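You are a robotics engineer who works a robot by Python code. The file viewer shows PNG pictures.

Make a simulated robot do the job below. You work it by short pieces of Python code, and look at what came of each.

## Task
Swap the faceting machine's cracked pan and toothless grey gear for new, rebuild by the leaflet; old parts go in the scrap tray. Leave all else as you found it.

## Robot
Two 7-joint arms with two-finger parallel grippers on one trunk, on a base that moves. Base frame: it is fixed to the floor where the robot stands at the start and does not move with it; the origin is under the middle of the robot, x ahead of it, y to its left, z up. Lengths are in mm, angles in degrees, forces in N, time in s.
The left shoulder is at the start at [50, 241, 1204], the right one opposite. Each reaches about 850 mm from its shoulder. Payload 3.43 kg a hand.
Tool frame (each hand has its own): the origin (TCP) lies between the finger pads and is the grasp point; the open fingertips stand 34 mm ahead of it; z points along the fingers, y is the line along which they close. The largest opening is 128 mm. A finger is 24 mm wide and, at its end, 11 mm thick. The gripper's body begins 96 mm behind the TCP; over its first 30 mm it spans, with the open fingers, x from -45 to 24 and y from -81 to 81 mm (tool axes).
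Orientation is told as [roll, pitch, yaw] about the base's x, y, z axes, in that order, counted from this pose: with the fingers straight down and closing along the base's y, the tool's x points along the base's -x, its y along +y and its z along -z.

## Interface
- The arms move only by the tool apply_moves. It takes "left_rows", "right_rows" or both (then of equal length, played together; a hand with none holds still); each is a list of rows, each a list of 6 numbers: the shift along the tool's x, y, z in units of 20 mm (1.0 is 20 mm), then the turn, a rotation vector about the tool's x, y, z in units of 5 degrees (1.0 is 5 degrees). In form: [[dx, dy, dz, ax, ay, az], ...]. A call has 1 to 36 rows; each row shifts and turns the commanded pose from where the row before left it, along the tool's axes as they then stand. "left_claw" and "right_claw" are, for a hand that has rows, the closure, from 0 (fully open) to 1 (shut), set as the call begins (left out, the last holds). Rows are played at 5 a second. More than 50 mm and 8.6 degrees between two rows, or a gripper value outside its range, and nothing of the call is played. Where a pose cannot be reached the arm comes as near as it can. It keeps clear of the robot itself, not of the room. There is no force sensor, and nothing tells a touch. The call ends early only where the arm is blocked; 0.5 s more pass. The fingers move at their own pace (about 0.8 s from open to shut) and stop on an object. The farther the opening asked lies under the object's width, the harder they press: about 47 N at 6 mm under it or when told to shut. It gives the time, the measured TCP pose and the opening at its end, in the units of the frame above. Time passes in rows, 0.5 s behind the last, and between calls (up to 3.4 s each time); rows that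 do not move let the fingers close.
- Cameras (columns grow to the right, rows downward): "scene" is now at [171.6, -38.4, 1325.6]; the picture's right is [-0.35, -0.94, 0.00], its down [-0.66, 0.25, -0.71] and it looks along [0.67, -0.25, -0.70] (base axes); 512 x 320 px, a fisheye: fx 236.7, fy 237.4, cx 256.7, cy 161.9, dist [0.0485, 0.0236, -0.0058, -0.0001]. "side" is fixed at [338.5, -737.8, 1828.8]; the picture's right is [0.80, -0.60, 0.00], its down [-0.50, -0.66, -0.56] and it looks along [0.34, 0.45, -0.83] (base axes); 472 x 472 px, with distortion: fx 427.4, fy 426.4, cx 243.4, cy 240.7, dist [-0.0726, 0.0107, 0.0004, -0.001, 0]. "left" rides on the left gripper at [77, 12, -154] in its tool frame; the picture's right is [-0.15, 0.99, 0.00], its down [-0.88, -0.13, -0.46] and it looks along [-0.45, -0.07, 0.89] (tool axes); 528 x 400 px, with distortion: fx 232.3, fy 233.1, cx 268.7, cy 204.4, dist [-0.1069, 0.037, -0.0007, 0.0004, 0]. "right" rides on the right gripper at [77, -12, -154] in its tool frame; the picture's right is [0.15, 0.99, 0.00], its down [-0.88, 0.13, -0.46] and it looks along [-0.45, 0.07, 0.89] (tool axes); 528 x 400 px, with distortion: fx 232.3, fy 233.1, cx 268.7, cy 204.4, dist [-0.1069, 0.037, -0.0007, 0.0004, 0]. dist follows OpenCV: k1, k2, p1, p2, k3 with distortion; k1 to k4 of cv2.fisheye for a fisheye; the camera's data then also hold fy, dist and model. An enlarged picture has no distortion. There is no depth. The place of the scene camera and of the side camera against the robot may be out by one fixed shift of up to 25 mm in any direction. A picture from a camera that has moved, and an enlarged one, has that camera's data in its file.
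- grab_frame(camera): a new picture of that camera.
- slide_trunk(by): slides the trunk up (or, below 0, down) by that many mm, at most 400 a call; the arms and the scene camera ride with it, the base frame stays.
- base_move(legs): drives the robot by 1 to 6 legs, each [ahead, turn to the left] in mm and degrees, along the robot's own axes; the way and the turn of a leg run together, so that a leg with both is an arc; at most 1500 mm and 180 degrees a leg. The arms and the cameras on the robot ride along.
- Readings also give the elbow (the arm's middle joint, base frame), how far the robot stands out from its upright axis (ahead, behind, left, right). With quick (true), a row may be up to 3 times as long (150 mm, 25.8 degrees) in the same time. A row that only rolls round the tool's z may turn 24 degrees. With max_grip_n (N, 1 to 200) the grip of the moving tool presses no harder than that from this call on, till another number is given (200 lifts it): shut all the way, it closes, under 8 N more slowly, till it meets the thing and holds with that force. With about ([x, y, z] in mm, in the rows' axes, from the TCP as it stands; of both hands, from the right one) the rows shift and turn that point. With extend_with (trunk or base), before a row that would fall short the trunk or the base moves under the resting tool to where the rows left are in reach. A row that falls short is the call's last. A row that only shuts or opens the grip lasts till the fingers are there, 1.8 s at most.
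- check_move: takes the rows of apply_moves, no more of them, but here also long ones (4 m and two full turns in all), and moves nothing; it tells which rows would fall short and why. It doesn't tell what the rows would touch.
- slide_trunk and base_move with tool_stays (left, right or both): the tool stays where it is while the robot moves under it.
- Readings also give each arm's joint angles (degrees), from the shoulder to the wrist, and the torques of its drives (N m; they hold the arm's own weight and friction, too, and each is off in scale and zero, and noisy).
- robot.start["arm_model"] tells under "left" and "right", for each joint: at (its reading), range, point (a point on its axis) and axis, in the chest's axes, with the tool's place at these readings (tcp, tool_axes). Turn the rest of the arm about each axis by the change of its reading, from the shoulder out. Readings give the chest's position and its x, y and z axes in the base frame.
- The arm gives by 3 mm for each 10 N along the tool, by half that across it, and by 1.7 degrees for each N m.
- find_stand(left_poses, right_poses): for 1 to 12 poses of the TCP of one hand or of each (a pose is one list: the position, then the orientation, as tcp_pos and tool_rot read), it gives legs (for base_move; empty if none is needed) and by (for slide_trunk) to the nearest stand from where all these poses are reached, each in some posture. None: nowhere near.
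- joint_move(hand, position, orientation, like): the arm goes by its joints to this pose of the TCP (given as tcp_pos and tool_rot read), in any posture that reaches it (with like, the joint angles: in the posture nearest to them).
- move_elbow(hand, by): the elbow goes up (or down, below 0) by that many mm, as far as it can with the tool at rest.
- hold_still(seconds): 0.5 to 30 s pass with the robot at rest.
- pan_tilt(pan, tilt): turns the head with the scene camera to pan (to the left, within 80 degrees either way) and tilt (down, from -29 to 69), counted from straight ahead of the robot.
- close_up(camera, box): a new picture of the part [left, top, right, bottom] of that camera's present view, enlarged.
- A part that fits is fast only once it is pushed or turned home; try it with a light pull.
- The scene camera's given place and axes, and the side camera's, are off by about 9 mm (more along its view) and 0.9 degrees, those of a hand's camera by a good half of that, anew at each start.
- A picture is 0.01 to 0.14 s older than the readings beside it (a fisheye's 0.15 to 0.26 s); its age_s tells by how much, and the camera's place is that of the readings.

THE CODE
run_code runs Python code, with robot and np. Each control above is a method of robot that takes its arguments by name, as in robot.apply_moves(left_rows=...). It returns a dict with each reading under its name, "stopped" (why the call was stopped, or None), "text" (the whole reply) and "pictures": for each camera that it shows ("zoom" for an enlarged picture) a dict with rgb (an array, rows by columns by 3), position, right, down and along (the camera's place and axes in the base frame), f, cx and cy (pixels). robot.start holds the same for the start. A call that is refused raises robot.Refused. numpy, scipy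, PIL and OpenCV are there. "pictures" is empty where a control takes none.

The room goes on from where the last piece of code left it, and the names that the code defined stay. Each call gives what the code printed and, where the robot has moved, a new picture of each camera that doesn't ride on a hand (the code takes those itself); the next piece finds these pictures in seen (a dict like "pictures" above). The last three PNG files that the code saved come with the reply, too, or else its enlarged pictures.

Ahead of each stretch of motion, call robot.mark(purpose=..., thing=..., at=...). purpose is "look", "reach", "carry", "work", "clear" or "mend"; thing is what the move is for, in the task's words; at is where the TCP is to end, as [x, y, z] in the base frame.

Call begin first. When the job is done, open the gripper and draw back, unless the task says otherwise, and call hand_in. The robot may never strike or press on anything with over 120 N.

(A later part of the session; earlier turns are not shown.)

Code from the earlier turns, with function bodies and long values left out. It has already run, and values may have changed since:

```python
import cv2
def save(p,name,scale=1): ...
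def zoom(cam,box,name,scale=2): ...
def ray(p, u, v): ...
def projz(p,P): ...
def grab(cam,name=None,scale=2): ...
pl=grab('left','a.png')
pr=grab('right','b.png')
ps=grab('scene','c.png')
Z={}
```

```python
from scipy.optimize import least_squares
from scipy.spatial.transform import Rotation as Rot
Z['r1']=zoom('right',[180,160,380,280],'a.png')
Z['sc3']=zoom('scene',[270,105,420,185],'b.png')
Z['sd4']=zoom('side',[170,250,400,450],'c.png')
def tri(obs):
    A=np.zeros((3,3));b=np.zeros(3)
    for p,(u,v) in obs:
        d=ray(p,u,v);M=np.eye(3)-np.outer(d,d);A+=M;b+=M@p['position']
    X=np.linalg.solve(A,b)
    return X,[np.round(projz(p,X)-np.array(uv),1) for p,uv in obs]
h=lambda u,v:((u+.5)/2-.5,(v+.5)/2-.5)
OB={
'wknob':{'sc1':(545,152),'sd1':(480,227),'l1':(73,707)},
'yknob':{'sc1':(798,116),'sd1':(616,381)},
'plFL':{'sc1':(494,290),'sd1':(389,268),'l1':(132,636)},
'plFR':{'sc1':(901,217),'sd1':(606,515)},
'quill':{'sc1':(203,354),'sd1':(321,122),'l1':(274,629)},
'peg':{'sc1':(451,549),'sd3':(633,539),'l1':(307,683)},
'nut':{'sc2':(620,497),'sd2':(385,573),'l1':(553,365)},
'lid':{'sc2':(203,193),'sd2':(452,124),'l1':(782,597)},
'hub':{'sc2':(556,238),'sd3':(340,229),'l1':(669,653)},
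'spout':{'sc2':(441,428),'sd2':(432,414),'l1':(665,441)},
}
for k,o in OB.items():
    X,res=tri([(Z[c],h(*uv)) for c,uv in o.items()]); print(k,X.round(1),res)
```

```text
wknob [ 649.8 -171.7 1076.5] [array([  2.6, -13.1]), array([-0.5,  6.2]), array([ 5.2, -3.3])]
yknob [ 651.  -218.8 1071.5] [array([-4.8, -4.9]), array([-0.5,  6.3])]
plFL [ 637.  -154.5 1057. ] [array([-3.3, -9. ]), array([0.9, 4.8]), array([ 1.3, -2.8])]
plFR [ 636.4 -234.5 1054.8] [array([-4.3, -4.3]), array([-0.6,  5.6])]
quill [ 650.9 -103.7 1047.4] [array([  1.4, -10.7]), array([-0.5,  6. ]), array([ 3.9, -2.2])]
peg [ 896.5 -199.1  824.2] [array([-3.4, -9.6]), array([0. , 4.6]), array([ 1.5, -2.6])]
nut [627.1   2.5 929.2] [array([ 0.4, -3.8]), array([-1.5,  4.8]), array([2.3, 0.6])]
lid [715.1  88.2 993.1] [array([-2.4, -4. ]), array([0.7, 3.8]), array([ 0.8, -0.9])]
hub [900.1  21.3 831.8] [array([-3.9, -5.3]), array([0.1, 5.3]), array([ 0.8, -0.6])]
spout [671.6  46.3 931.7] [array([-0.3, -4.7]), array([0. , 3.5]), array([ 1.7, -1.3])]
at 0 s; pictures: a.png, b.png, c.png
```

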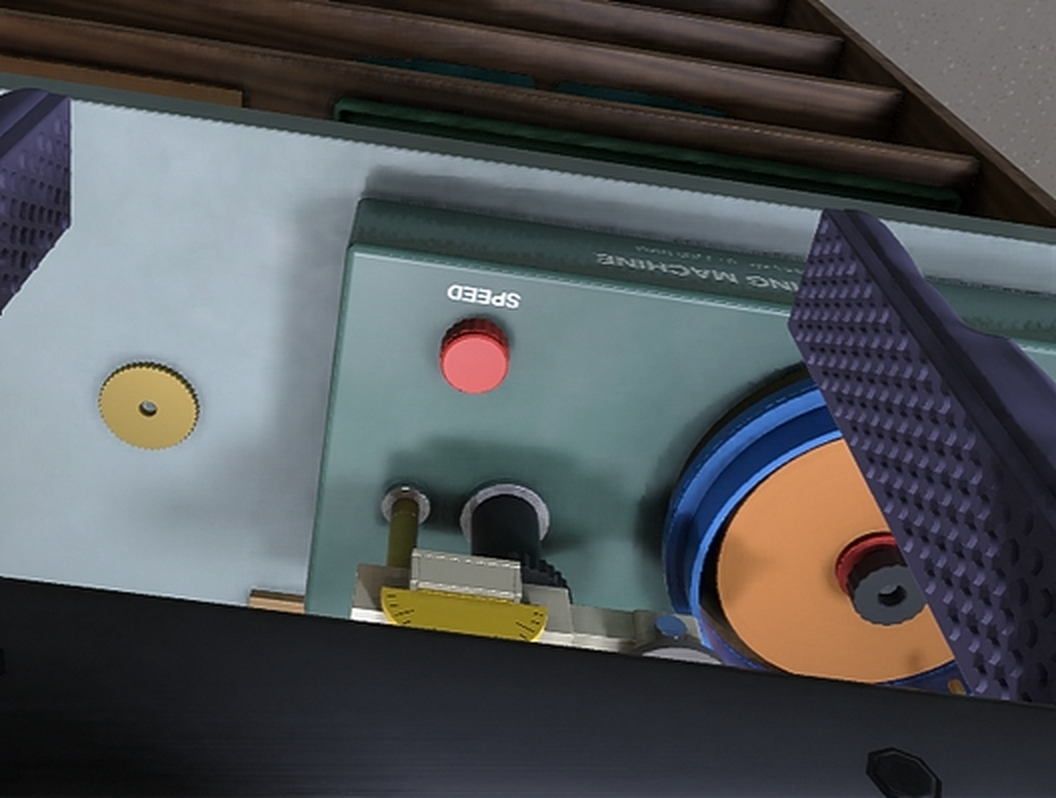

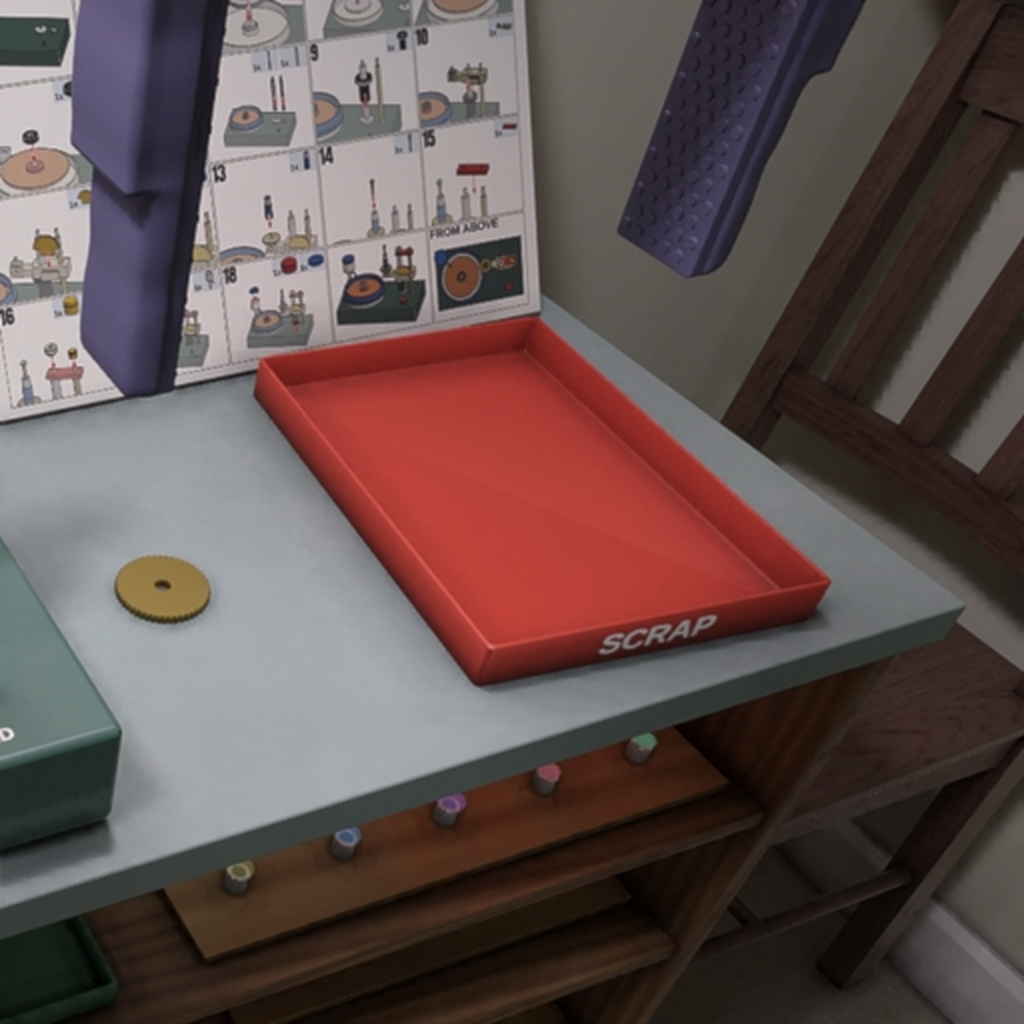

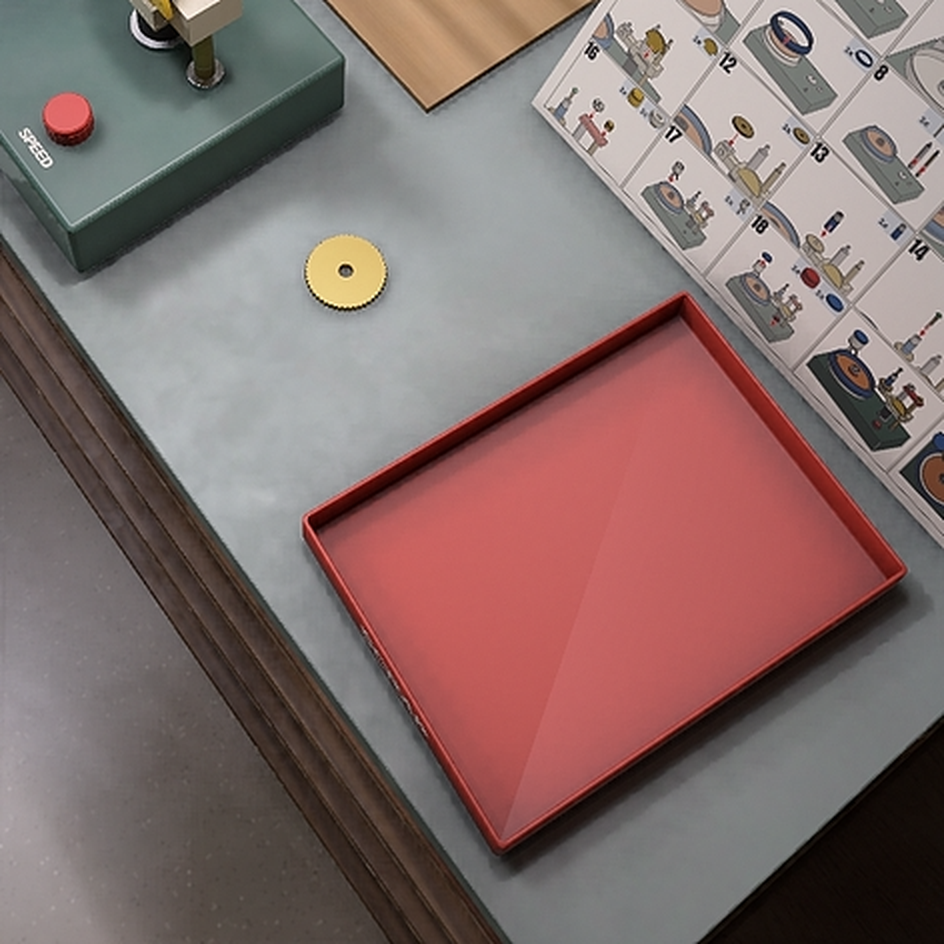

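```python
OB.update({
'gear':{'r1':(148,407),'sc3':(162,585),'sd4':(345,270)},
'speed':{'r1':(474,364),'sd4':(66,114)},
'tFL':{'sc3':(492,647),'sd4':(303,517)},
'tFR':{'sc3':(830,581),'sd4':(501,851)},
'tBL':{'sc3':(261,359),'sd4':(686,293)},
'tBR':{'sc3':(538,317),'sd4':(907,572)},
'baseFR':{'sc3':(118,730),'sd4':(72,229),'r1':(352,248)},
'boardFR':{'sd4':(427,107),'r1':(250,597),'sc1':(908,750)},
'boardFL':{'sc2':(267,563),'sd3':(7,245),'l1':(845,442)},
'boardBR':{'sc1':(662,359),'sd3':(946,549)},
})
OB['nut']['r1']=(891,594)
del OB['boardBR']
camof=lambda c:{'sc':'scene','sd':'side','l1':'left','r1':'right'}[c[:2]]
cams=['scene','side','left','right']
def corr(p,c):
    R=Rot.from_rotvec(np.radians(c[3:])).as_matrix()
    q=dict(p);q['position']=p['position']+c[:3]
    for k in ['right','down','along']: q[k]=R@p[k]
    return q
names=list(OB)
X0=np.array([tri([(Z[c],h(*uv)) for c,uv in OB[k].items()])[0] for k in names])
sp={'scene':(12,.6),'side':(12,.6),'left':(3,.3),'right':(3,.3)}
def res(x):
    C=x[:24].reshape(4,6);X=x[24:].reshape(-1,3);r=[]
    for i,k in enumerate(names):
        for c,uv in OB[k].items():
            r+=list((projz(corr(Z[c],C[cams.index(camof(c))]),X[i])-h(*uv))/0.7)
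    for i,c in enumerate(cams): r+=list(C[i,:3]/sp[c][0])+list(C[i,3:]/sp[c][1])
    t=[X[names.index(k)][2] for k in ['tFL','tFR','tBL','tBR']]; r+=list((np.array(t)-np.mean(t))/0.5)
    t=[X[names.index(k)][2] for k in ['boardFR','boardFL']]; r+=list((np.array(t)-np.mean(t))/0.5)
    return np.array(r)
s=least_squares(res,np.r_[np.zeros(24),X0.ravel()])
CC=dict(zip(cams,s.x[:24].reshape(4,6)));PT=dict(zip(names,s.x[24:].reshape(-1,3)))
for c in cams: print(c,CC[c].round(2))
for k in names: print(k,PT[k].round(1))
print(np.abs(s.fun).max(),np.std(s.fun))
```

```text
scene [-7.04 -5.7  -1.85 -0.03 -0.86  0.36]
side [  5.29 -11.81  -5.13   0.59   0.46   0.24]
left [ 0.65  0.43 -4.28 -0.02 -0.08 -0.35]
right [-0.54  0.67  4.72  0.04 -0.07  0.19]
wknob [ 647.6 -173.7 1077.2]
yknob [ 647.7 -223.1 1075.3]
plFL [ 633.8 -157.3 1058.8]
plFR [ 633.  -238.8 1058.7]
quill [ 648.1 -105.6 1048.9]
peg [ 888.9 -200.2  832. ]
nut [6.231e+02 1.000e-01 9.336e+02]
lid [709.5  84.9 998.2]
hub [890.9  17.9 841.4]
spout [666.4  43.5 936.8]
gear [ 652.1 -365.3  811.6]
speed [ 553.2 -203.3  894.6]
tFL [ 528.3 -486.   835.1]
tFR [ 506.1 -689.1  834.7]
tBL [ 806.6 -516.2  834.7]
tBR [ 784.8 -718.6  834.9]
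baseFR [ 515.2 -263.9  872.6]
boardFR [ 772.9 -302.5  811.9]
boardFL [775.4 132.5 811.8]
5.1402177568917296 0.8744988018507414
at 0 s; pictures: none, as the robot has not moved
```

```python
ZC={k:corr(Z[k],CC[camof(k)]) for k in Z}
def onz(p,u,v,z):
    d=ray(p,u,v);return p['position']+d*(z-p['position'][2])/d[2]
def circ(c,n=180,a0=0,a1=360):
    a=np.radians(np.linspace(a0,a1,n));return np.stack([c[0]+c[3]*np.cos(a),c[1]+c[3]*np.sin(a),np.full(n,c[2])],-1)
def fitc(obs,x0,fix={},sc=2):
    idx=[i for i in range(4) if i not in fix]
    def full(x):
        c=np.array(x0,float);c[idx]=x
        for i in fix:c[i]=fix[i]
        return c
    def f(x):
        c=full(x);r=[]
        for p,pts in obs:
            for u,v in pts:
                P=onz(p,(u+.5)/sc-.5,(v+.5)/sc-.5,c[2]);r.append(np.hypot(*(P[:2]-c[:2]))-c[3])
        return r
    s=least_squares(f,np.array(x0,float)[idx]);return full(s.x).round(1),np.round(np.std(s.fun),2)
print('lap',fitc([(ZC['l1'],[(388,325),(722,335),(555,190),(555,473)]),(ZC['sc2'],[(357,615),(913,532),(715,386)]),(ZC['sd2'],[(143,655),(420,437),(370,823)])],[623,0,915,76]))
print('ringtop',fitc([(ZC['l1'],[(349,340),(756,335),(555,173),(560,516)]),(ZC['sc2'],[(280,605),(967,530),(715,320),(545,778)]),(ZC['sd2'],[(81,645),(420,370),(360,838)])],[623,0,925,90]))
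print('ringflange',fitc([(ZC['l1'],[(337,315),(773,312)]),(ZC['sc2'],[(276,670),(1001,565),(565,868)]),(ZC['sd2'],[(69,690),(370,912)])],[623,0,910,98]))
print('newpan',fitc([(ZC['l1'],[(506,660),(835,660),(670,541)]),(ZC['sc2'],[(620,88),(800,190)]),(ZC['sd3'],[(138,225),(541,222),(340,76),(335,374)])],[891,18,850,93]))
print('newpan bottom',fitc([(ZC['l1'],[(665,515)]),(ZC['sd3'],[(345,405)])],[891,18,850,93],{0:891,1:18,3:93}))
print('oldgear',fitc([(ZC['l1'],[(243,520),(372,520),(305,469)]),(ZC['sc1'],[(116,640),(385,622),(240,706)]),(ZC['sd2'],[(532,645),(625,713)])],[648,-105,990,25]))
print('newgear',fitc([(ZC['r1'],[(98,405),(199,410),(150,450)]),(ZC['sc3'],[(115,585),(210,590),(160,555)]),(ZC['sd4'],[(305,270),(387,270),(345,235)])],[652,-365,811,25]))
print('lid',fitc([(ZC['l1'],[(714,595),(850,595),(780,650)]),(ZC['sc2'],[(90,213),(317,178),(235,132)]),(ZC['sd2'],[(356,130),(547,118),(460,56)])],[709,85,998,25]))
print('tankbottom',fitc([(ZC['l1'],[(768,474)]),(ZC['sc2'],[(245,399),(362,325)]),(ZC['sd2'],[(470,307),(555,240)])],[709,85,950,25],{0:709.5,1:84.9}))
print('nut',fitc([(ZC['l1'],[(513,365),(593,365),(553,401)]),(ZC['sc2'],[(554,512),(688,490),(635,456)]),(ZC['sd2'],[(325,578),(445,570),(385,529)])],[623,0,933,18]))
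print('washer',fitc([(ZC['l1'],[(511,340),(599,340)]),(ZC['sc2'],[(562,560),(710,538),(625,597)]),(ZC['sd2'],[(328,625),(462,613),(392,665)])],[623,0,915,20]))
print('stand',fitc([(ZC['sc1'],[(356,570),(465,511)]),(ZC['sd3'],[(565,545),(702,548),(635,491),(632,599)]),(ZC['l1'],[(358,680),(310,714)])],[889,-200,828,30]))
print('quill',fitc([(ZC['sc1'],[(155,357),(251,350),(205,331),(203,378)]),(ZC['sd1'],[(280,122),(361,120),(321,157)])],[648,-105,1049,9]))
```

```text
lap (array([6.229e+02, 2.000e-01, 9.108e+02, 7.510e+01]), np.float64(0.46))
ringtop (array([ 6.226e+02, -6.000e-01,  9.244e+02,  9.040e+01]), np.float64(1.05))
ringflange (array([ 6.227e+02, -1.000e-01,  9.014e+02,  9.930e+01]), np.float64(0.33))
newpan (array([891.6,  17.9, 849.2,  94.5]), np.float64(0.82))
newpan bottom (array([891. ,  18. , 826.7,  93. ]), np.float64(1.45))
oldgear (array([ 647.5, -105.8,  987.8,   26.7]), np.float64(0.24))
newgear (array([ 652.9, -365.8,  810.3,   26.8]), np.float64(0.56))
lid (array([709.5,  84.5, 998.8,  28.5]), np.float64(0.32))
tankbottom (array([709.5,  84.9, 946. ,  24.1]), np.float64(0.1))
nut (array([623.2,  -0. , 933.2,  17.7]), np.float64(0.24))
washer (array([6.232e+02, 1.000e-01, 9.153e+02, 1.990e+01]), np.float64(0.17))
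stand (array([ 889.7, -200.5,  826.5,   29.9]), np.float64(0.79))
quill (array([ 648. , -105.7, 1048.6,    8.9]), np.float64(0.39))
at 0 s; pictures: none, as the robot has not moved
```

```python
def rayraw(p,u,v):
    K=np.array([[p['f'],0,p['cx']],[0,p.get('fy',p['f']),p['cy']],[0,0,1.]])
    pt=np.array([[[u,v]]],float)
    if p.get('model')=='fisheye': x,y=cv2.fisheye.undistortPoints(pt,K,np.array(p['dist'],float))[0,0]
    elif 'dist' in p: x,y=cv2.undistortPointsIter(pt,K,np.array(p['dist'],float),None,None,(3,100,1e-9))[0,0]
    else: x,y=(u-p['cx'])/p['f'],(v-p['cy'])/p['f']
    d=p['along']+x*p['right']+y*p['down'];return d/np.linalg.norm(d)
def onzr(p,u,v,z):
    d=rayraw(p,u,v);return (p['position']+d*(z-p['position'][2])/d[2]).round(1)
psc=corr(ps,CC['scene']);psd=corr(robot.start['pictures']['side'],CC['side']);plc=corr(pl,CC['left']);prc=corr(pr,CC['right'])
print('table FL',onzr(psc,*h(281,492),806),onzr(plc,*h(608,320),806),onzr(prc,*h(803,386),806))
print('table FR',onzr(psc,*h(828,319),806),onzr(prc,*h(100,287),806),onz(ZC['sc3'],*h(964,606),806))
print('table BL',onz(ZC['sd3'],*h(407,20),806))
print('leaflet BL',onz(ZC['sd3'],*h(750,853),806),onz(ZC['sc1'],*h(955,613),806),'BR',onz(ZC['sc3'],*h(541,310),806))
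print('base FL',onz(ZC['l1'],*h(758,58),872),'BL',onz(ZC['l1'],*h(803,448),872),'BR',onz(ZC['sd3'],*h(435,775),872))
print('cab floor',onzr(plc,*h(570,249),0),onzr(plc,*h(283,297),0),onzr(prc,*h(342,231),0),onzr(prc,*h(662,280),0))
print('wheels',onzr(plc,*h(415,108),100),onzr(plc,*h(550,82),100),onzr(prc,*h(625,92),100),onzr(prc,*h(780,122),100), onzr(psd,80,450,100))
for poses in [dict(left_poses=[[891,18,868,0,0,0]]),dict(right_poses=[[891,18,868,0,0,0]]),dict(right_poses=[[891,18,868,0,0,0],[650,-600,868,0,0,0]]),dict(right_poses=[[891,18,868,0,-25,0],[650,-600,868,0,0,0]]),dict(right_poses=[[950,-200,868,0,0,0]]),dict(right_poses=[[800,18,868,0,0,90],[600,-600,868,0,0,0]],left_poses=[[709,85,1000,0,0,0]])]:
    try: print(poses,robot.find_stand(**poses)['text'])
    except Exception as e: print(poses,e)
```

```text
table FL [491.9 148.4 806. ] [490.4 147.8 806. ] [488.4 144.7 806. ]
table FR [ 484.8 -770.2  806. ] [ 485.4 -773.1  806. ] [ 484.40132485 -779.56654563  806.        ]
table BL [1026.97788467  143.6825391   806.        ]
leaflet BL [ 835.35532564 -342.62067172  806.        ] [ 838.25081704 -344.99049084  806.        ] BR [ 827.91882429 -766.72307099  806.        ]
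base FL [517.71687716 106.79702739 872.        ] BL [730.58665794 106.9631779  872.        ] BR [ 728.0711908  -266.09552295  872.        ]
cab floor [507.7 141.8   0. ] [ 501.5 -784.     0. ] [ 507.4 -770.8    0. ] [513.6 154.6   0. ]
wheels [  83.8 -204.7  100. ] [ 83.  140.1 100. ] [ 82.5 -69.5 100. ] [ 78.4 316.1 100. ] [ -27.6 -188.3  100. ]
{'left_poses': [[891, 18, 868, 0, 0, 0]]} legs: [[0.0, -26.6], [167.7, 0.0], [0.0, -33.4]]
by: -100.0
{'right_poses': [[891, 18, 868, 0, 0, 0]]} legs: [[0.0, 45.0], [636.4, 0.0], [0.0, -45.0]]
by: 0.0
{'right_poses': [[891, 18, 868, 0, 0, 0], [650, -600, 868, 0, 0, 0]]} legs: [[0.0, -26.6], [167.7, 0.0], [0.0, 86.6]]
by: -100.0
{'right_poses': [[891, 18, 868, 0, -25, 0], [650, -600, 868, 0, 0, 0]]} legs: [[0.0, -45.0], [212.1, 0.0], [0.0, 105.0]]
by: 0.0
{'right_poses': [[950, -200, 868, 0, 0, 0]]} legs: [[0.0, 37.9], [855.1, 0.0], [0.0, -37.9]]
by: -100.0
{'right_poses': [[800, 18, 868, 0, 0, 90], [600, -600, 868, 0, 0, 0]], 'left_poses': [[709, 85, 1000, 0, 0, 0]]} legs: None
by: None
at 0 s; pictures: scene, side
```

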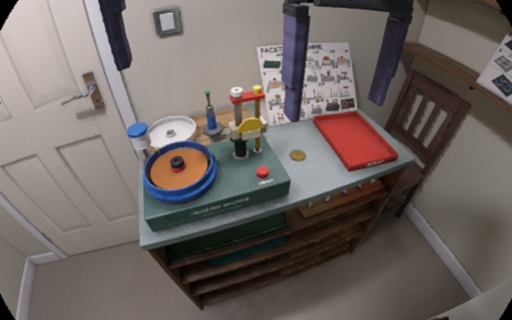

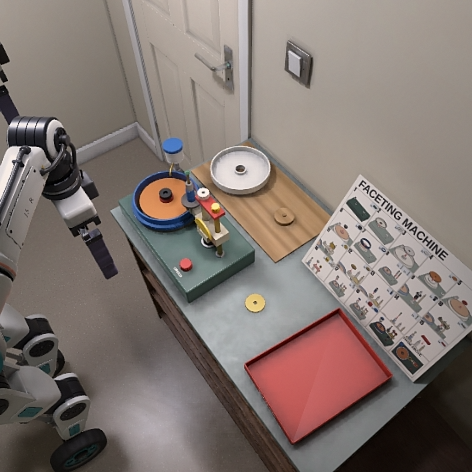

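```python
a=zoom('side',[0,100,170,472],'a.png')
b=zoom('left',[130,0,330,80],'b.png')
c=zoom('right',[260,0,528,90],'c.png')
def trir(obs):
    A=np.zeros((3,3));b=np.zeros(3)
    for p,(u,v) in obs:
        d=rayraw(p,u,v);M=np.eye(3)-np.outer(d,d);A+=M;b+=M@p['position']
    return np.linalg.solve(A,b).round(1)
print(trir([(plc,h(412,108)),(prc,h(625,92))]),trir([(plc,h(550,82)),(prc,h(782,120))]))
print(trir([(plc,h(405,68)),(prc,h(635,42))]),trir([(plc,h(547,40)),(prc,h(795,80))]))
```

```text
[ 147.1 -125.4  499.8] [151.6 119.9 544.6]
[  80.3 -123.7  494. ] [ 93.  124.  538.1]
at 0 s; pictures: a.png, b.png, c.png
```

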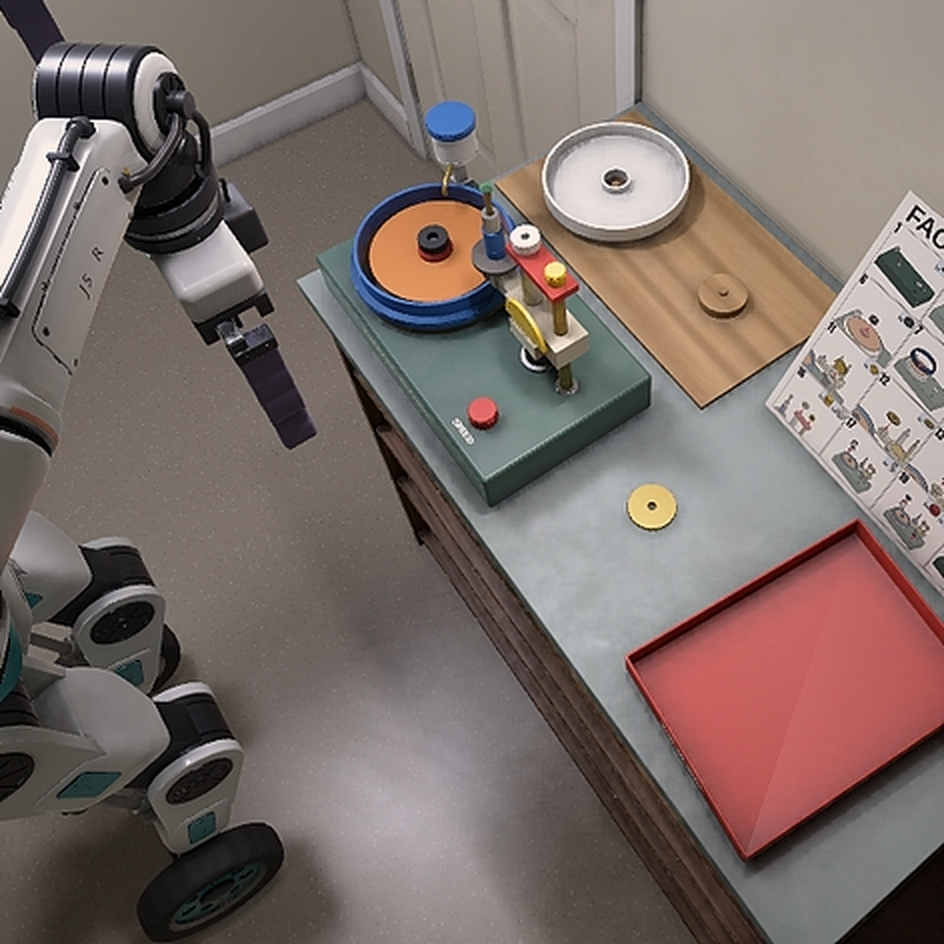

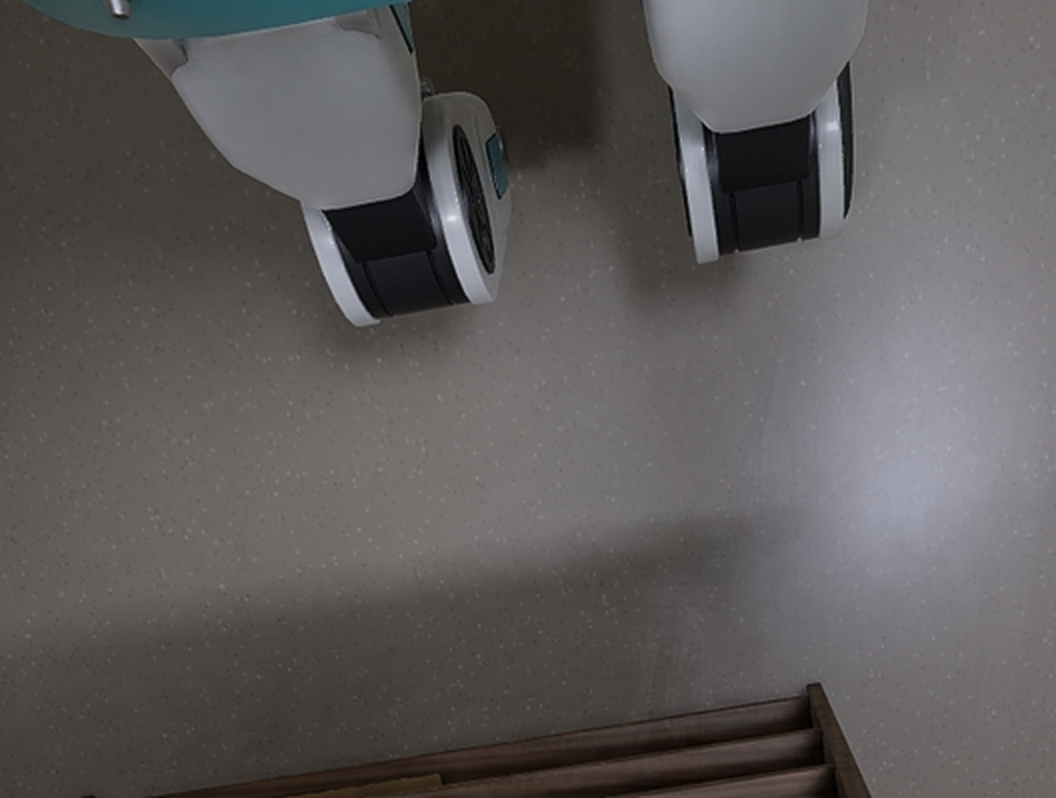

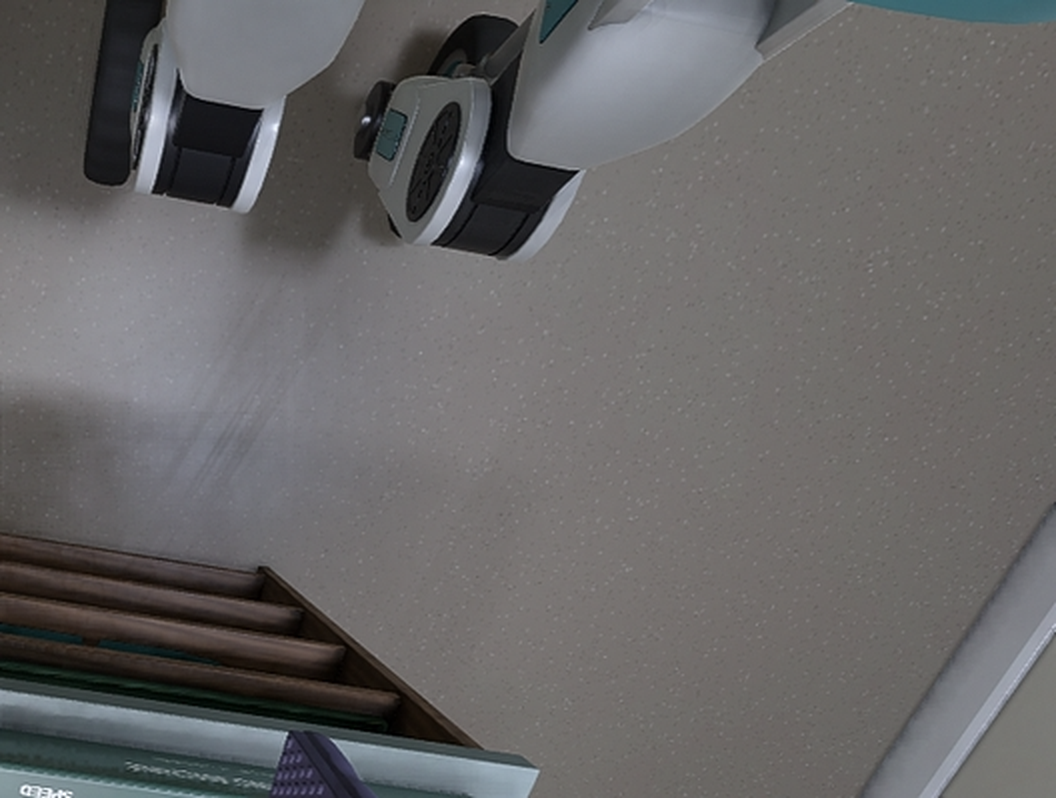

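```python
AM=robot.start['arm_model']
R0=np.diag([-1.,1,-1])
def Rm(rpy): return Rot.from_euler('xyz',rpy,degrees=True).as_matrix()@R0
def rpy(R): return Rot.from_matrix(R@R0).as_euler('xyz',degrees=True)
def rv(ax,deg): 
    ax=np.array(ax,float);return Rot.from_rotvec(np.radians(deg)*ax/np.linalg.norm(ax)).as_matrix()
def fk(hand,q):
    m=AM[hand];R=np.eye(3);t=np.zeros(3);pts=[];axs=[]
    for i in range(7):
        p=np.array(m['point'][i]);a=np.array(m['axis'][i]);a=a/np.linalg.norm(a)
        pts.append(R@p+t);axs.append(R@a)
        Ri=Rot.from_rotvec(np.radians(q[i]-m['at'][i])*a).as_matrix()
        t=R@(p-Ri@p)+t;R=R@Ri
    return R@np.array(m['tcp'])+t,R@np.array(m['tool_axes']).T,np.array(pts),np.array(axs)
def ik(hand,P,R,q0,it=60):
    lim=np.array(AM[hand]['range']);q=np.array(q0,float);mid=lim.mean(1);half=(lim[:,1]-lim[:,0])/2
    for k in range(it):
        p,Rr,pts,axs=fk(hand,q)
        e=np.r_[(P-p)/300,Rot.from_matrix(R@Rr.T).as_rotvec()]
        J=np.vstack([np.cross(axs,p-pts).T/300,axs.T])
        Ji=J.T@np.linalg.inv(J@J.T+1e-3*np.eye(6))
        g=-((q-mid)/half)**5*0.25*(k<it-10)
        dq=Ji@e+(np.eye(7)-Ji@J)@g
        dq*=min(1,0.3/(np.abs(dq).max()+1e-9))
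        q=np.clip(q+np.degrees(dq),lim[:,0],lim[:,1])
    p,Rr,pts,_=fk(hand,q)
    return q,np.linalg.norm(P-p),np.degrees(np.linalg.norm(Rot.from_matrix(R@Rr.T).as_rotvec())),pts[3]
def aim(az,tilt,roll=0):
    # fingers lean 'tilt' deg from straight down toward azimuth az; roll about the fingers
    return rv([0,0,1],az)@rv([0,1,0],-tilt)@R0@rv([0,0,1],roll)
def test(hand,tip,R,ch,q0=None,lab=''):
    P=np.array(tip,float)-34*R[:,2]-ch
    q,e,a,el=ik(hand,P,R,AM[hand]['at'] if q0 is None else q0)
    print(lab,hand,q.round(0),round(e,1),round(a,1),'elbow',(el+ch).round(0));return q
for ch in [np.array([250,0,1155.]),np.array([250,0,1205.])]:
    print(ch)
    test('left',[709,70,955],aim(-90,60),ch,lab='tank -90')
    test('left',[724,85,955],aim(0,60),ch,lab='tank 0')
    test('left',[720,75,955],aim(-45,60),ch,lab='tank -45')
    test('left',[720,95,955],aim(45,60),ch,lab='tank 45')
    test('left',[700,75,955],aim(-135,60),ch,lab='tank -135')
    for az in (-90,-60):
      for ro in (90,-90): test('left',[623,58,908],aim(az,90,ro),ch,lab=f'lap {az} {ro}')
    test('left',[648,-105,1005],aim(0,0),ch,lab='quill')
    test('right',[623,0,915],aim(0,0),ch,lab='nut')
    test('right',[623,0,915],aim(90,0),ch,lab='nut90')
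    test('right',[891,18,835],aim(24,15),ch,lab='hub')
    test('right',[805,-20,835],aim(90,0),ch,lab='rim')
    test('right',[652,-365,807],aim(0,0),ch,lab='gear')
    test('right',[680,-605,815],aim(0,0),ch,lab='tray')
```

```text
[ 250.    0. 1155.]
tank -90 left [  33.   28.  -13.  101.  -88.   92. -172.] 0.3 58.4 elbow [465. 382. 933.]
tank 0 left [ 115.   15. -127.  138. -145.   90.  -45.] 0.0 0.0 elbow [ 580.  306. 1273.]
tank -45 left [  66.   66.  -79.  137. -142.   38. -136.] 0.0 0.0 elbow [ 434.  516. 1099.]
tank 45 left [ 117.  -12. -124.  104.  -98.  101.  -27.] 0.0 0.0 elbow [ 571.  159. 1283.]
tank -135 left [  71.    7.  -35.   21.  -79.  115. -172.] 65.2 116.1 elbow [ 598.  265. 1070.]
lap -90 90 left [  42.   56.  -74.   89. -164.  -66. -172.] 103.8 55.2 elbow [ 432.  487. 1018.]
lap -90 -90 left [   1.   19.    0.  102.  -72.   86. -168.] 0.0 0.0 elbow [326. 341. 862.]
lap -60 90 left [  52.   70. -106.  126.   65.   32. -109.] 0.0 0.0 elbow [ 395.  525. 1073.]
lap -60 -90 left [  36.   70.  -89.  126. -122.  -28. -103.] 0.0 0.0 elbow [ 373.  527. 1057.]
quill left [ 114.   -6.  -96.   76.  -64.   88. -100.] 0.0 0.0 elbow [ 580.  188. 1279.]
nut right [-66. 147.  75. 109. 106. -75.  89.] 112.7 18.4 elbow [ 549. -394. 1260.]
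nut90 right [-66. 147.  75. 109. 106. -75.  -1.] 112.7 18.4 elbow [ 549. -394. 1260.]
hub right [-66. 147.  59.  74. 102. -52.  39.] 275.2 29.0 elbow [ 550. -396. 1255.]
rim right [-66. 147.  60.  77. 112. -65. -31.] 221.8 26.8 elbow [ 550. -395. 1256.]
gear right [-49. 125.  20. 110. 102. -51.  37.] 0.0 0.0 elbow [ 450. -491. 1261.]
tray right [-55. 115.  18.  67. 122. -62. -15.] 0.0 0.0 elbow [ 424. -519. 1218.]
[ 250.    0. 1205.]
tank -90 left [  28.   29.  -16.   98.  -88.   87. -172.] 0.3 65.6 elbow [445. 389. 973.]
tank 0 left [ 109.   10. -133.  135. -152.   92.  -39.] 0.0 0.0 elbow [ 596.  283. 1290.]
tank -45 left [  48.   63.  -70.  133. -150.   36. -140.] 0.0 0.0 elbow [ 421.  509. 1104.]
tank 45 left [ 108.  -13. -126.  101. -104.  102.  -24.] 0.0 0.0 elbow [ 587.  155. 1286.]
tank -135 left [  64.   10.  -37.   31.  -81.  115. -172.] 37.3 115.5 elbow [ 584.  281. 1086.]
lap -90 90 left [  39.   50.  -76.   77. -164.  -73. -172.] 111.4 58.8 elbow [ 441.  464. 1041.]
lap -90 -90 left [   1.   13.    3.   93.  -77.   92. -172.] 0.0 3.4 elbow [323. 312. 903.]
lap -60 90 left [  96.  -23. -147.  137. -164.  115.  -55.] 94.8 75.1 elbow [ 581.  110. 1216.]
lap -60 -90 left [  36.   65.  -94.  117. -126.  -34. -103.] 0.0 0.0 elbow [ 386.  514. 1083.]
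quill left [108.  -6. -97.  79. -71.  85. -97.] 0.0 0.0 elbow [ 592.  190. 1296.]
nut right [-66. 147.  69. 110. 101. -68.  91.] 130.7 20.4 elbow [ 550. -394. 1308.]
nut90 right [-66. 147.  69. 110. 101. -68.   1.] 130.7 20.4 elbow [ 550. -394. 1308.]
hub right [-66. 147.  55.  75. 100. -46.  43.] 301.5 31.2 elbow [ 550. -396. 1304.]
rim right [-66. 147.  56.  78. 111. -59. -30.] 247.1 28.9 elbow [ 550. -396. 1304.]
gear right [-58. 129.  19. 107. 100. -43.  39.] 0.0 0.0 elbow [ 479. -478. 1295.]
tray right [-66. 118.  19.  64. 128. -54. -18.] 0.1 0.0 elbow [ 446. -512. 1249.]
at 0 s; pictures: none, as the robot has not moved
```

```python
qn=[100,20,-90,100,-70,85,-100]
qf=[100,20,-90,100,110,-85,80]
for ch in [np.array([220,0,1165.])]:
    print(ch)
    for t in (55,):
      for az in (-90,-80,-60,-35,0,10,30): test('left',np.array([709,85,958])+12*aim(az,t)[:,2],aim(az,t),ch,[66,66,-79,120,-100,60,-136],lab=f'tank {az}')
    for az in (-90,-75,-60,-45):
      test('left',np.array([623,0,908])-58*aim(az,90)[:,2],aim(az,90,-90),ch,[36,70,-89,126,-122,-28,-103],lab=f'lap {az}')
    for q0 in (qn,qf):
        test('right',[623,0,915],aim(0,0),ch,q0,lab='nut')
        test('right',[623,0,915],aim(90,0),ch,q0,lab='nut90')
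        test('right',[534,0,913],aim(90,0),ch,q0,lab='ring')
        test('right',[534,-100,1130],aim(90,0),ch,q0,lab='ring up')
        test('right',[891,18,835],aim(24,20),ch,q0,lab='hub')
        test('right',[799,18,835],aim(90,0),ch,q0,lab='rim')
        test('right',[799,18,1030],aim(90,0),ch,q0,lab='rim up')
        test('right',[652,-365,807],aim(0,0),ch,q0,lab='gear')
        test('right',[540,-330,807],aim(0,0),ch,q0,lab='park')
        test('right',[540,-590,815],aim(84,0),ch,q0,lab='tray')
        test('right',[648,-105,983],aim(90,0),ch,q0,lab='oldgear')
a=zoom('scene',[270,0,400,130],'a.png')
b=zoom('side',[140,130,215,205],'b.png')
c=zoom('left',[260,215,330,285],'c.png')
```

```text
[ 220.    0. 1165.]
tank -90 left [  40.   30.  -22.   94.  -88.   90. -172.] 0.3 60.5 elbow [459. 392. 969.]
tank -80 left [  37.   38.  -26.  103.  -89.   77. -172.] 0.3 49.9 elbow [435. 427. 979.]
tank -60 left [  86.   63.  -97.  120.  -93.   27. -172.] 0.2 12.7 elbow [ 428.  508. 1152.]
tank -35 left [  68.   57.  -80.  134. -146.   53. -126.] 0.0 0.0 elbow [ 442.  492. 1100.]
tank 0 left [ 107.   23. -119.  133. -145.   86.  -59.] 0.0 0.0 elbow [ 551.  347. 1243.]
tank 10 left [ 114.   12. -123.  127. -133.   89.  -46.] 0.0 0.0 elbow [ 555.  288. 1278.]
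tank 30 left [ 116.   -2. -123.  113. -113.   93.  -36.] 0.0 0.0 elbow [ 553.  215. 1290.]
lap -90 left [  82.   51. -129.   94. -152.  -58.  -57.] 0.0 0.0 elbow [ 471.  474. 1123.]
lap -75 left [  69.   63. -118.  111. -143.  -40.  -73.] 0.0 0.0 elbow [ 412.  510. 1101.]
lap -60 left [  35.   68.  -89.  124. -121.  -28. -105.] 0.0 0.0 elbow [ 348.  521. 1056.]
lap -45 left [  10.   61.  -74.  132.  -89.  -33. -151.] 0.0 0.0 elbow [ 306.  504. 1003.]
nut right [ 102.   13. -100.   99.  -79.   81.  -96.] 0.0 0.0 elbow [ 570. -293. 1227.]
nut90 right [  93.   14.  -90.   99.  -87.   90. -172.] 0.1 13.3 elbow [ 575. -297. 1182.]
ring right [  99.   14.  -95.  116.  -83.   84. -169.] 0.0 0.0 elbow [ 572. -297. 1212.]
ring up right [ 107.   27.  -61.  110.  -60.  115. -172.] 6.8 3.3 elbow [ 540. -364. 1257.]
hub right [  84.   -2.  -96.   41.  -97.   63. -158.] 0.0 0.0 elbow [ 577. -209. 1131.]
rim right [  85.   -8.  -95.   37.  -90.   84. -172.] 0.6 53.0 elbow [ 573. -179. 1137.]
rim up right [ 103.  -12.  -85.   26.  -86.  102. -172.] 1.0 58.1 elbow [ 560. -155. 1234.]
gear right [  77.   68.  -91.  103.  -97.   79. -144.] 0.0 0.0 elbow [ 402. -521. 1136.]
park right [  67.   80.  -85.  129. -104.   79. -130.] 0.0 0.0 elbow [ 337. -543. 1139.]
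tray right [  78.   97.  -94.   93.  -90.   74. -172.] 0.5 95.5 elbow [ 253. -551. 1167.]
oldgear right [  92.   30.  -77.  103.  -85.  104. -172.] 0.1 24.1 elbow [ 548. -379. 1180.]
nut right [ 99.  14. -97.  99.  98. -84.  84.] 0.0 0.0 elbow [ 572. -295. 1211.]
nut90 right [ 99.  14. -96.  99.  98. -85.  -6.] 0.0 0.0 elbow [ 572. -295. 1210.]
ring right [102.  14. -97. 116.  98. -82.  11.] 0.0 0.0 elbow [ 570. -296. 1224.]
ring up right [ 128.   32.  -86.  111.  129. -100.   -7.] 0.0 0.0 elbow [ 484. -389. 1335.]
hub right [ 78.  -2. -80.  41.  68. -69.  20.] 0.0 0.0 elbow [ 573. -208. 1105.]
rim right [ 82.  -8. -86.  36.  81. -87. -46.] 0.0 0.0 elbow [ 571. -178. 1125.]
rim up right [ 103.  -13.  -86.   25.   95. -102.  -51.] 0.0 0.0 elbow [ 559. -151. 1235.]
gear right [ 72.  68. -84. 103.  81. -81.  36.] 0.0 0.0 elbow [ 400. -521. 1126.]
park right [ 64.  80. -82. 129.  76. -80.  50.] 0.0 0.0 elbow [ 336. -543. 1136.]
tray right [ 60.  97. -79.  93.  93. -72. -88.] 0.0 0.0 elbow [ 256. -551. 1177.]
oldgear right [108.  31. -96. 103. 106. -90. -19.] 0.0 0.0 elbow [ 533. -383. 1249.]
at 0 s; pictures: a.png, b.png, c.png
```

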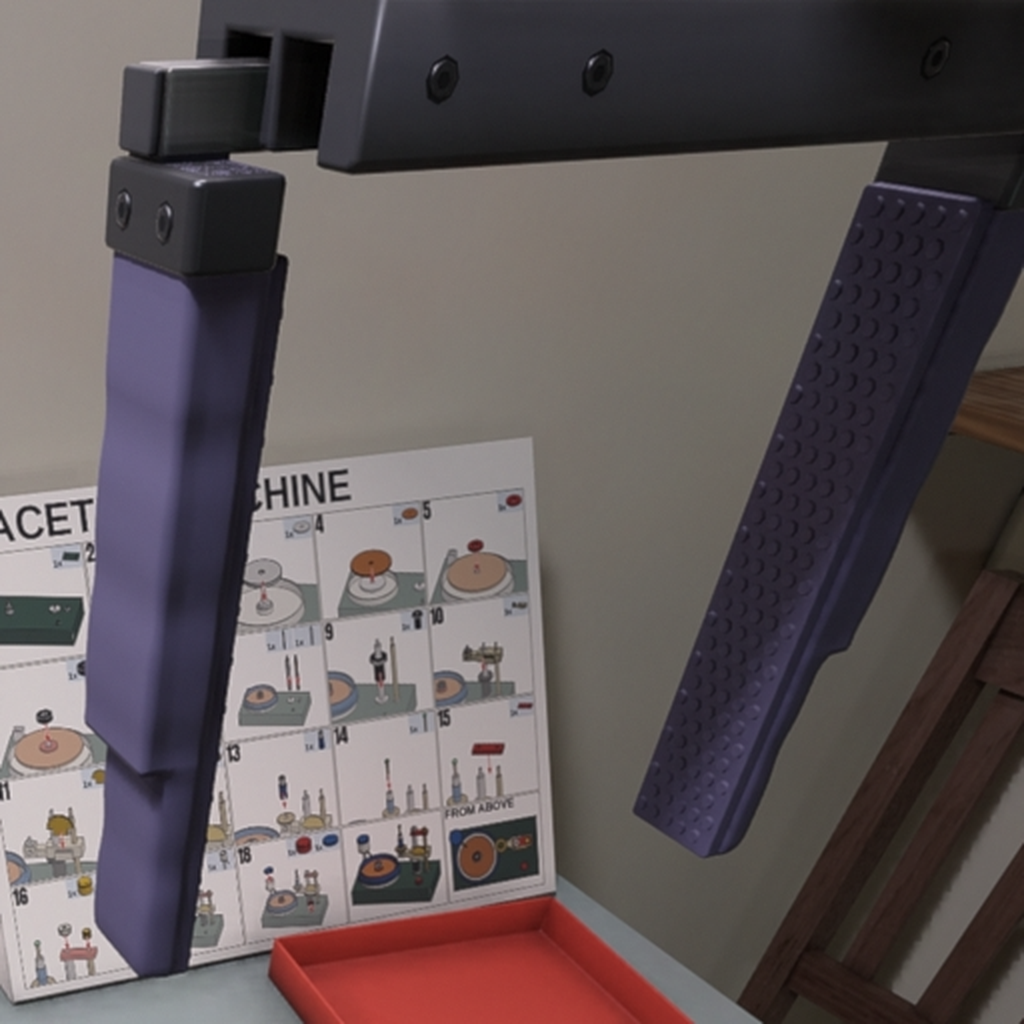

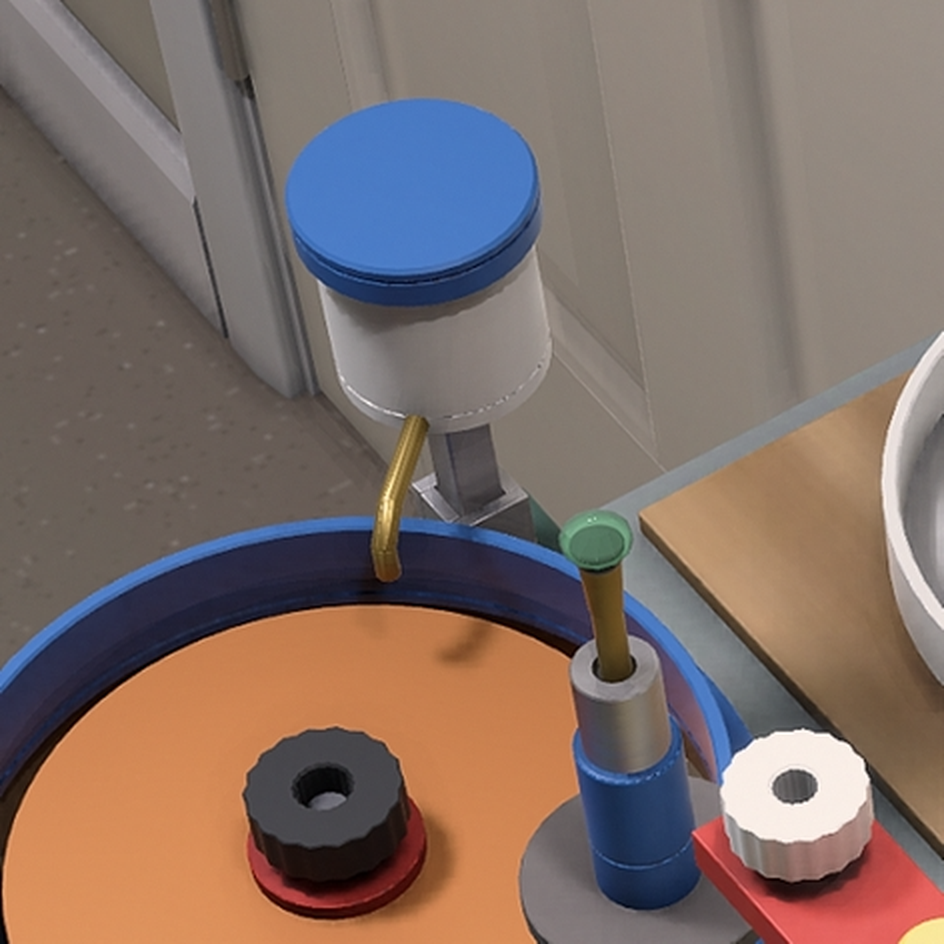

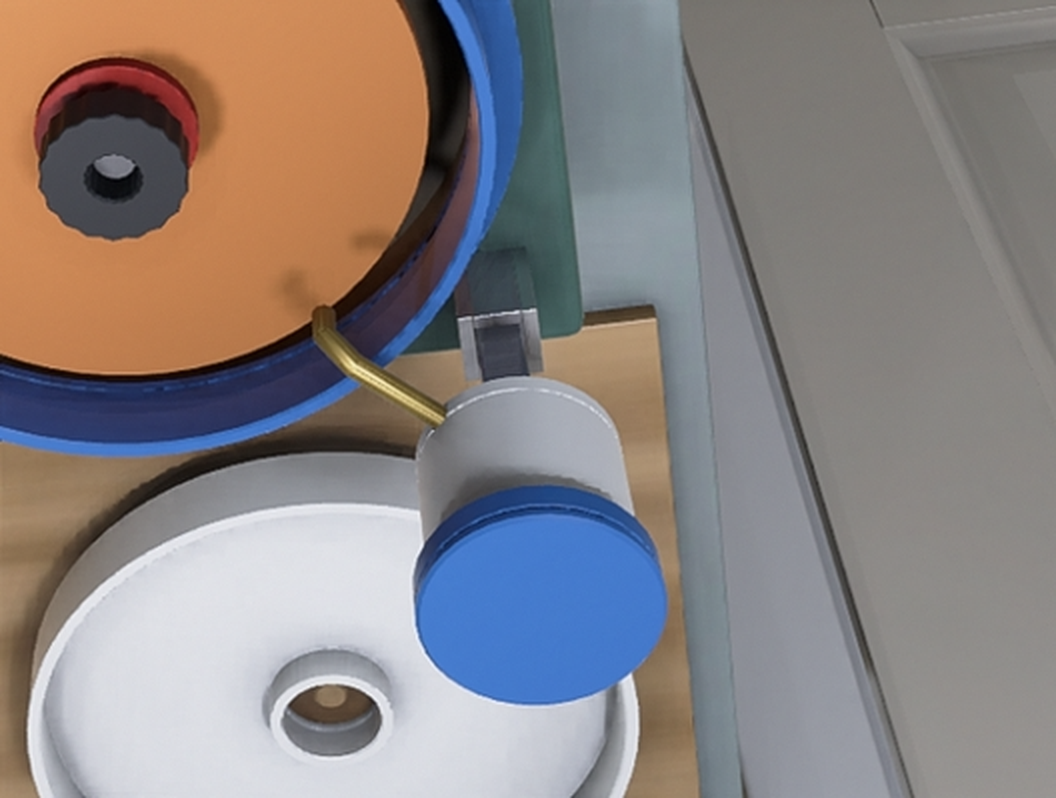

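```python
from scipy.spatial.transform import Slerp
def test2(hand,tip,R,ch,hd,q0,lab=''):
    Rz=rv([0,0,1],hd)
    P=Rz.T@(np.array(tip,float)-34*R[:,2]-ch)
    q,e,a,el=ik(hand,P,Rz.T@R,q0)
    print(lab,hand,q.round(0),round(e,1),round(a,1),'elbow',(Rz@el+ch).round(0));return q
ch=np.array([229,16,1205.]);hd=8
q=AM['left']['at']
for az in (25,0,-25,-45,-65): q=test2('left',np.array([709,85,961])+12*aim(az,60)[:,2],aim(az,60),ch,hd,q,lab=f'tank {az}')
for az in (-75,-60):
  for t in (70,90): test2('left',np.array([623,0,908])-58*aim(az,90)[:,2],aim(az,t,-90),ch,hd,[36,70,-89,126,-122,-28,-103],lab=f'lap {az} {t}')
test2('left',[648,-105,1005],aim(-40,0),ch,hd,AM['left']['at'],'quill')
for lab,tip,az in [('nut',[623,0,915],0),('ring',[534,0,913],90),('ringup',[500,-50,1130],90),('ringup',[540,-200,1130],90),('front',[555,-216,930],0),('rim',[805,-17,835],112),('rimup',[700,0,1030],112),('park',[545,-330,807],0),('park',[545,-430,807],0),('tray',[596,-596,815],84),('gear',[648,-105,983],90)]:
    test2('right',tip,aim(az,0),ch,hd,qf,lab)
qa=np.array(AM['right']['at'])
for tgt,az in [([320,-324,-25],82),([373,-260,-25],82),([373,-260,-25],30)]:
    qb,e,a,el=ik('right',np.array(tgt,float),aim(az,0),[120,40,-95,110,110,-90,0]);print(qb.round(0),e,a)
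    for s in np.linspace(0,1,7):
        p,R,pts,_=fk('right',qa+(qb-qa)*s);print('  ',p.round(0),R[:,2].round(2),pts[3].round(0))
```

```text
tank 25 left [ 106.  -12. -124.  107. -126.   96.  -37.] 0.0 0.0 elbow [ 544.  221. 1279.]
tank 0 left [ 106.    5. -127.  124. -152.   85.  -48.] 0.0 0.0 elbow [ 543.  313. 1277.]
tank -25 left [  59.   39.  -84.  130. -164.   63. -113.] 21.5 5.9 elbow [ 436.  472. 1079.]
tank -45 left [  65.   49.  -86.  123. -146.   33. -139.] 0.0 0.0 elbow [ 412.  508. 1115.]
tank -65 left [ 108.   38. -136.  109. -138.  -10. -133.] 0.0 0.0 elbow [ 462.  475. 1269.]
lap -75 70 left [  90.   47. -133.  115. -133.  -20.  -72.] 0.0 0.0 elbow [ 436.  506. 1193.]
lap -75 90 left [  69.   46. -122.  101. -139.  -43.  -76.] 0.0 0.0 elbow [ 421.  501. 1114.]
lap -60 70 left [  13.   51.  -51.  128. -120.   23. -111.] 0.0 0.0 elbow [ 272.  499. 1006.]
lap -60 90 left [  45.   54. -101.  114. -123.  -29. -104.] 0.0 0.0 elbow [ 347.  517. 1061.]
quill left [ 104.  -21.  -93.   60.  -75.   90. -148.] 0.0 0.0 elbow [ 536.  174. 1270.]
nut right [ 94.  27. -98. 111.  91. -83.  92.] 0.0 0.0 elbow [ 611. -298. 1221.]
ring right [  96.   25. -100.  127.   90.  -81.   19.] 0.0 0.0 elbow [ 614. -286. 1230.]
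ringup right [125.  35. -82. 125. 130. -95.  12.] 0.0 0.0 elbow [ 549. -344. 1359.]
ringup right [ 129.   66.  -89.  129.  127. -108.  -13.] 0.0 0.0 elbow [ 462. -472. 1298.]
front right [ 86.  76. -87. 141.  89. -90.  73.] 0.0 0.0 elbow [ 446. -496. 1200.]
rim right [ 79.  17. -89.  63.  81. -83. -58.] 0.0 0.0 elbow [ 615. -247. 1145.]
rimup right [107.  24. -96.  92. 106. -91. -37.] 0.0 0.0 elbow [ 603. -284. 1290.]
park right [ 48.  94. -79. 131.  70. -65.  50.] 0.0 0.0 elbow [ 356. -523. 1209.]
park right [ 48. 104. -82. 120.  81. -56.  27.] 0.0 0.0 elbow [ 314. -524. 1245.]
tray right [ 56.  98. -85.  81. 100. -63. -95.] 0.0 0.0 elbow [ 337. -525. 1220.]
gear right [103.  46. -96. 116. 100. -89. -13.] 0.0 0.0 elbow [ 562. -393. 1255.]
[ 131.   71.  -94.  117.  120. -114.  -30.] 2.5837291894357446e-13 1.8625186858655513e-14
   [ 373. -235.   -5.] [ 0.  0. -1.] [ 168. -452.  194.]
   [ 345. -345.   21.] [ 0.09  0.01 -1.  ] [  73. -494.  179.]
   [ 309. -403.    5.] [ 0.13  0.14 -0.98] [  17. -526.  120.]
   [ 297. -405.  -28.] [ 0.12  0.29 -0.95] [  15. -545.   52.]
   [ 307. -372.  -48.] [ 0.05  0.36 -0.93] [  57. -551.   13.]
   [ 317. -335.  -45.] [-0.01  0.26 -0.97] [ 111. -545.   24.]
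   [ 320. -324.  -25.] [-0. -0. -1.] [ 142. -527.   79.]
[ 129.   56.  -97.  109.  119. -106.  -26.] 9.947598300641403e-14 3.7227715575698746e-14
   [ 373. -235.   -5.] [ 0.  0. -1.] [ 168. -452.  194.]
   [ 353. -348.   17.] [ 0.1   0.07 -0.99] [  74. -502.  168.]
   [ 330. -400.   -7.] [ 0.16  0.25 -0.95] [  29. -535.   97.]
   [ 335. -385.  -42.] [ 0.13  0.43 -0.89] [  47. -551.   27.]
   [ 355. -329.  -56.] [ 0.03  0.48 -0.88] [ 109. -546.    0.]
   [ 368. -275.  -48.] [-0.04  0.33 -0.94] [ 174. -524.   35.]
   [ 373. -260.  -25.] [-0. -0. -1.] [ 199. -487.  118.]
[ 129.   56.  -97.  109.  119. -106.   26.] 1.1374233532693354e-13 2.2314960432507953e-14
   [ 373. -235.   -5.] [ 0.  0. -1.] [ 168. -452.  194.]
   [ 353. -348.   17.] [ 0.1   0.07 -0.99] [  74. -502.  168.]
   [ 330. -400.   -7.] [ 0.16  0.25 -0.95] [  29. -535.   97.]
   [ 335. -385.  -42.] [ 0.13  0.43 -0.89] [  47. -551.   27.]
   [ 355. -329.  -56.] [ 0.03  0.48 -0.88] [ 109. -546.    0.]
   [ 368. -275.  -48.] [-0.04  0.33 -0.94] [ 174. -524.   35.]
   [ 373. -260.  -25.] [-0.  0. -1.] [ 199. -487.  118.]
at 0 s; pictures: none, as the robot has not moved
```

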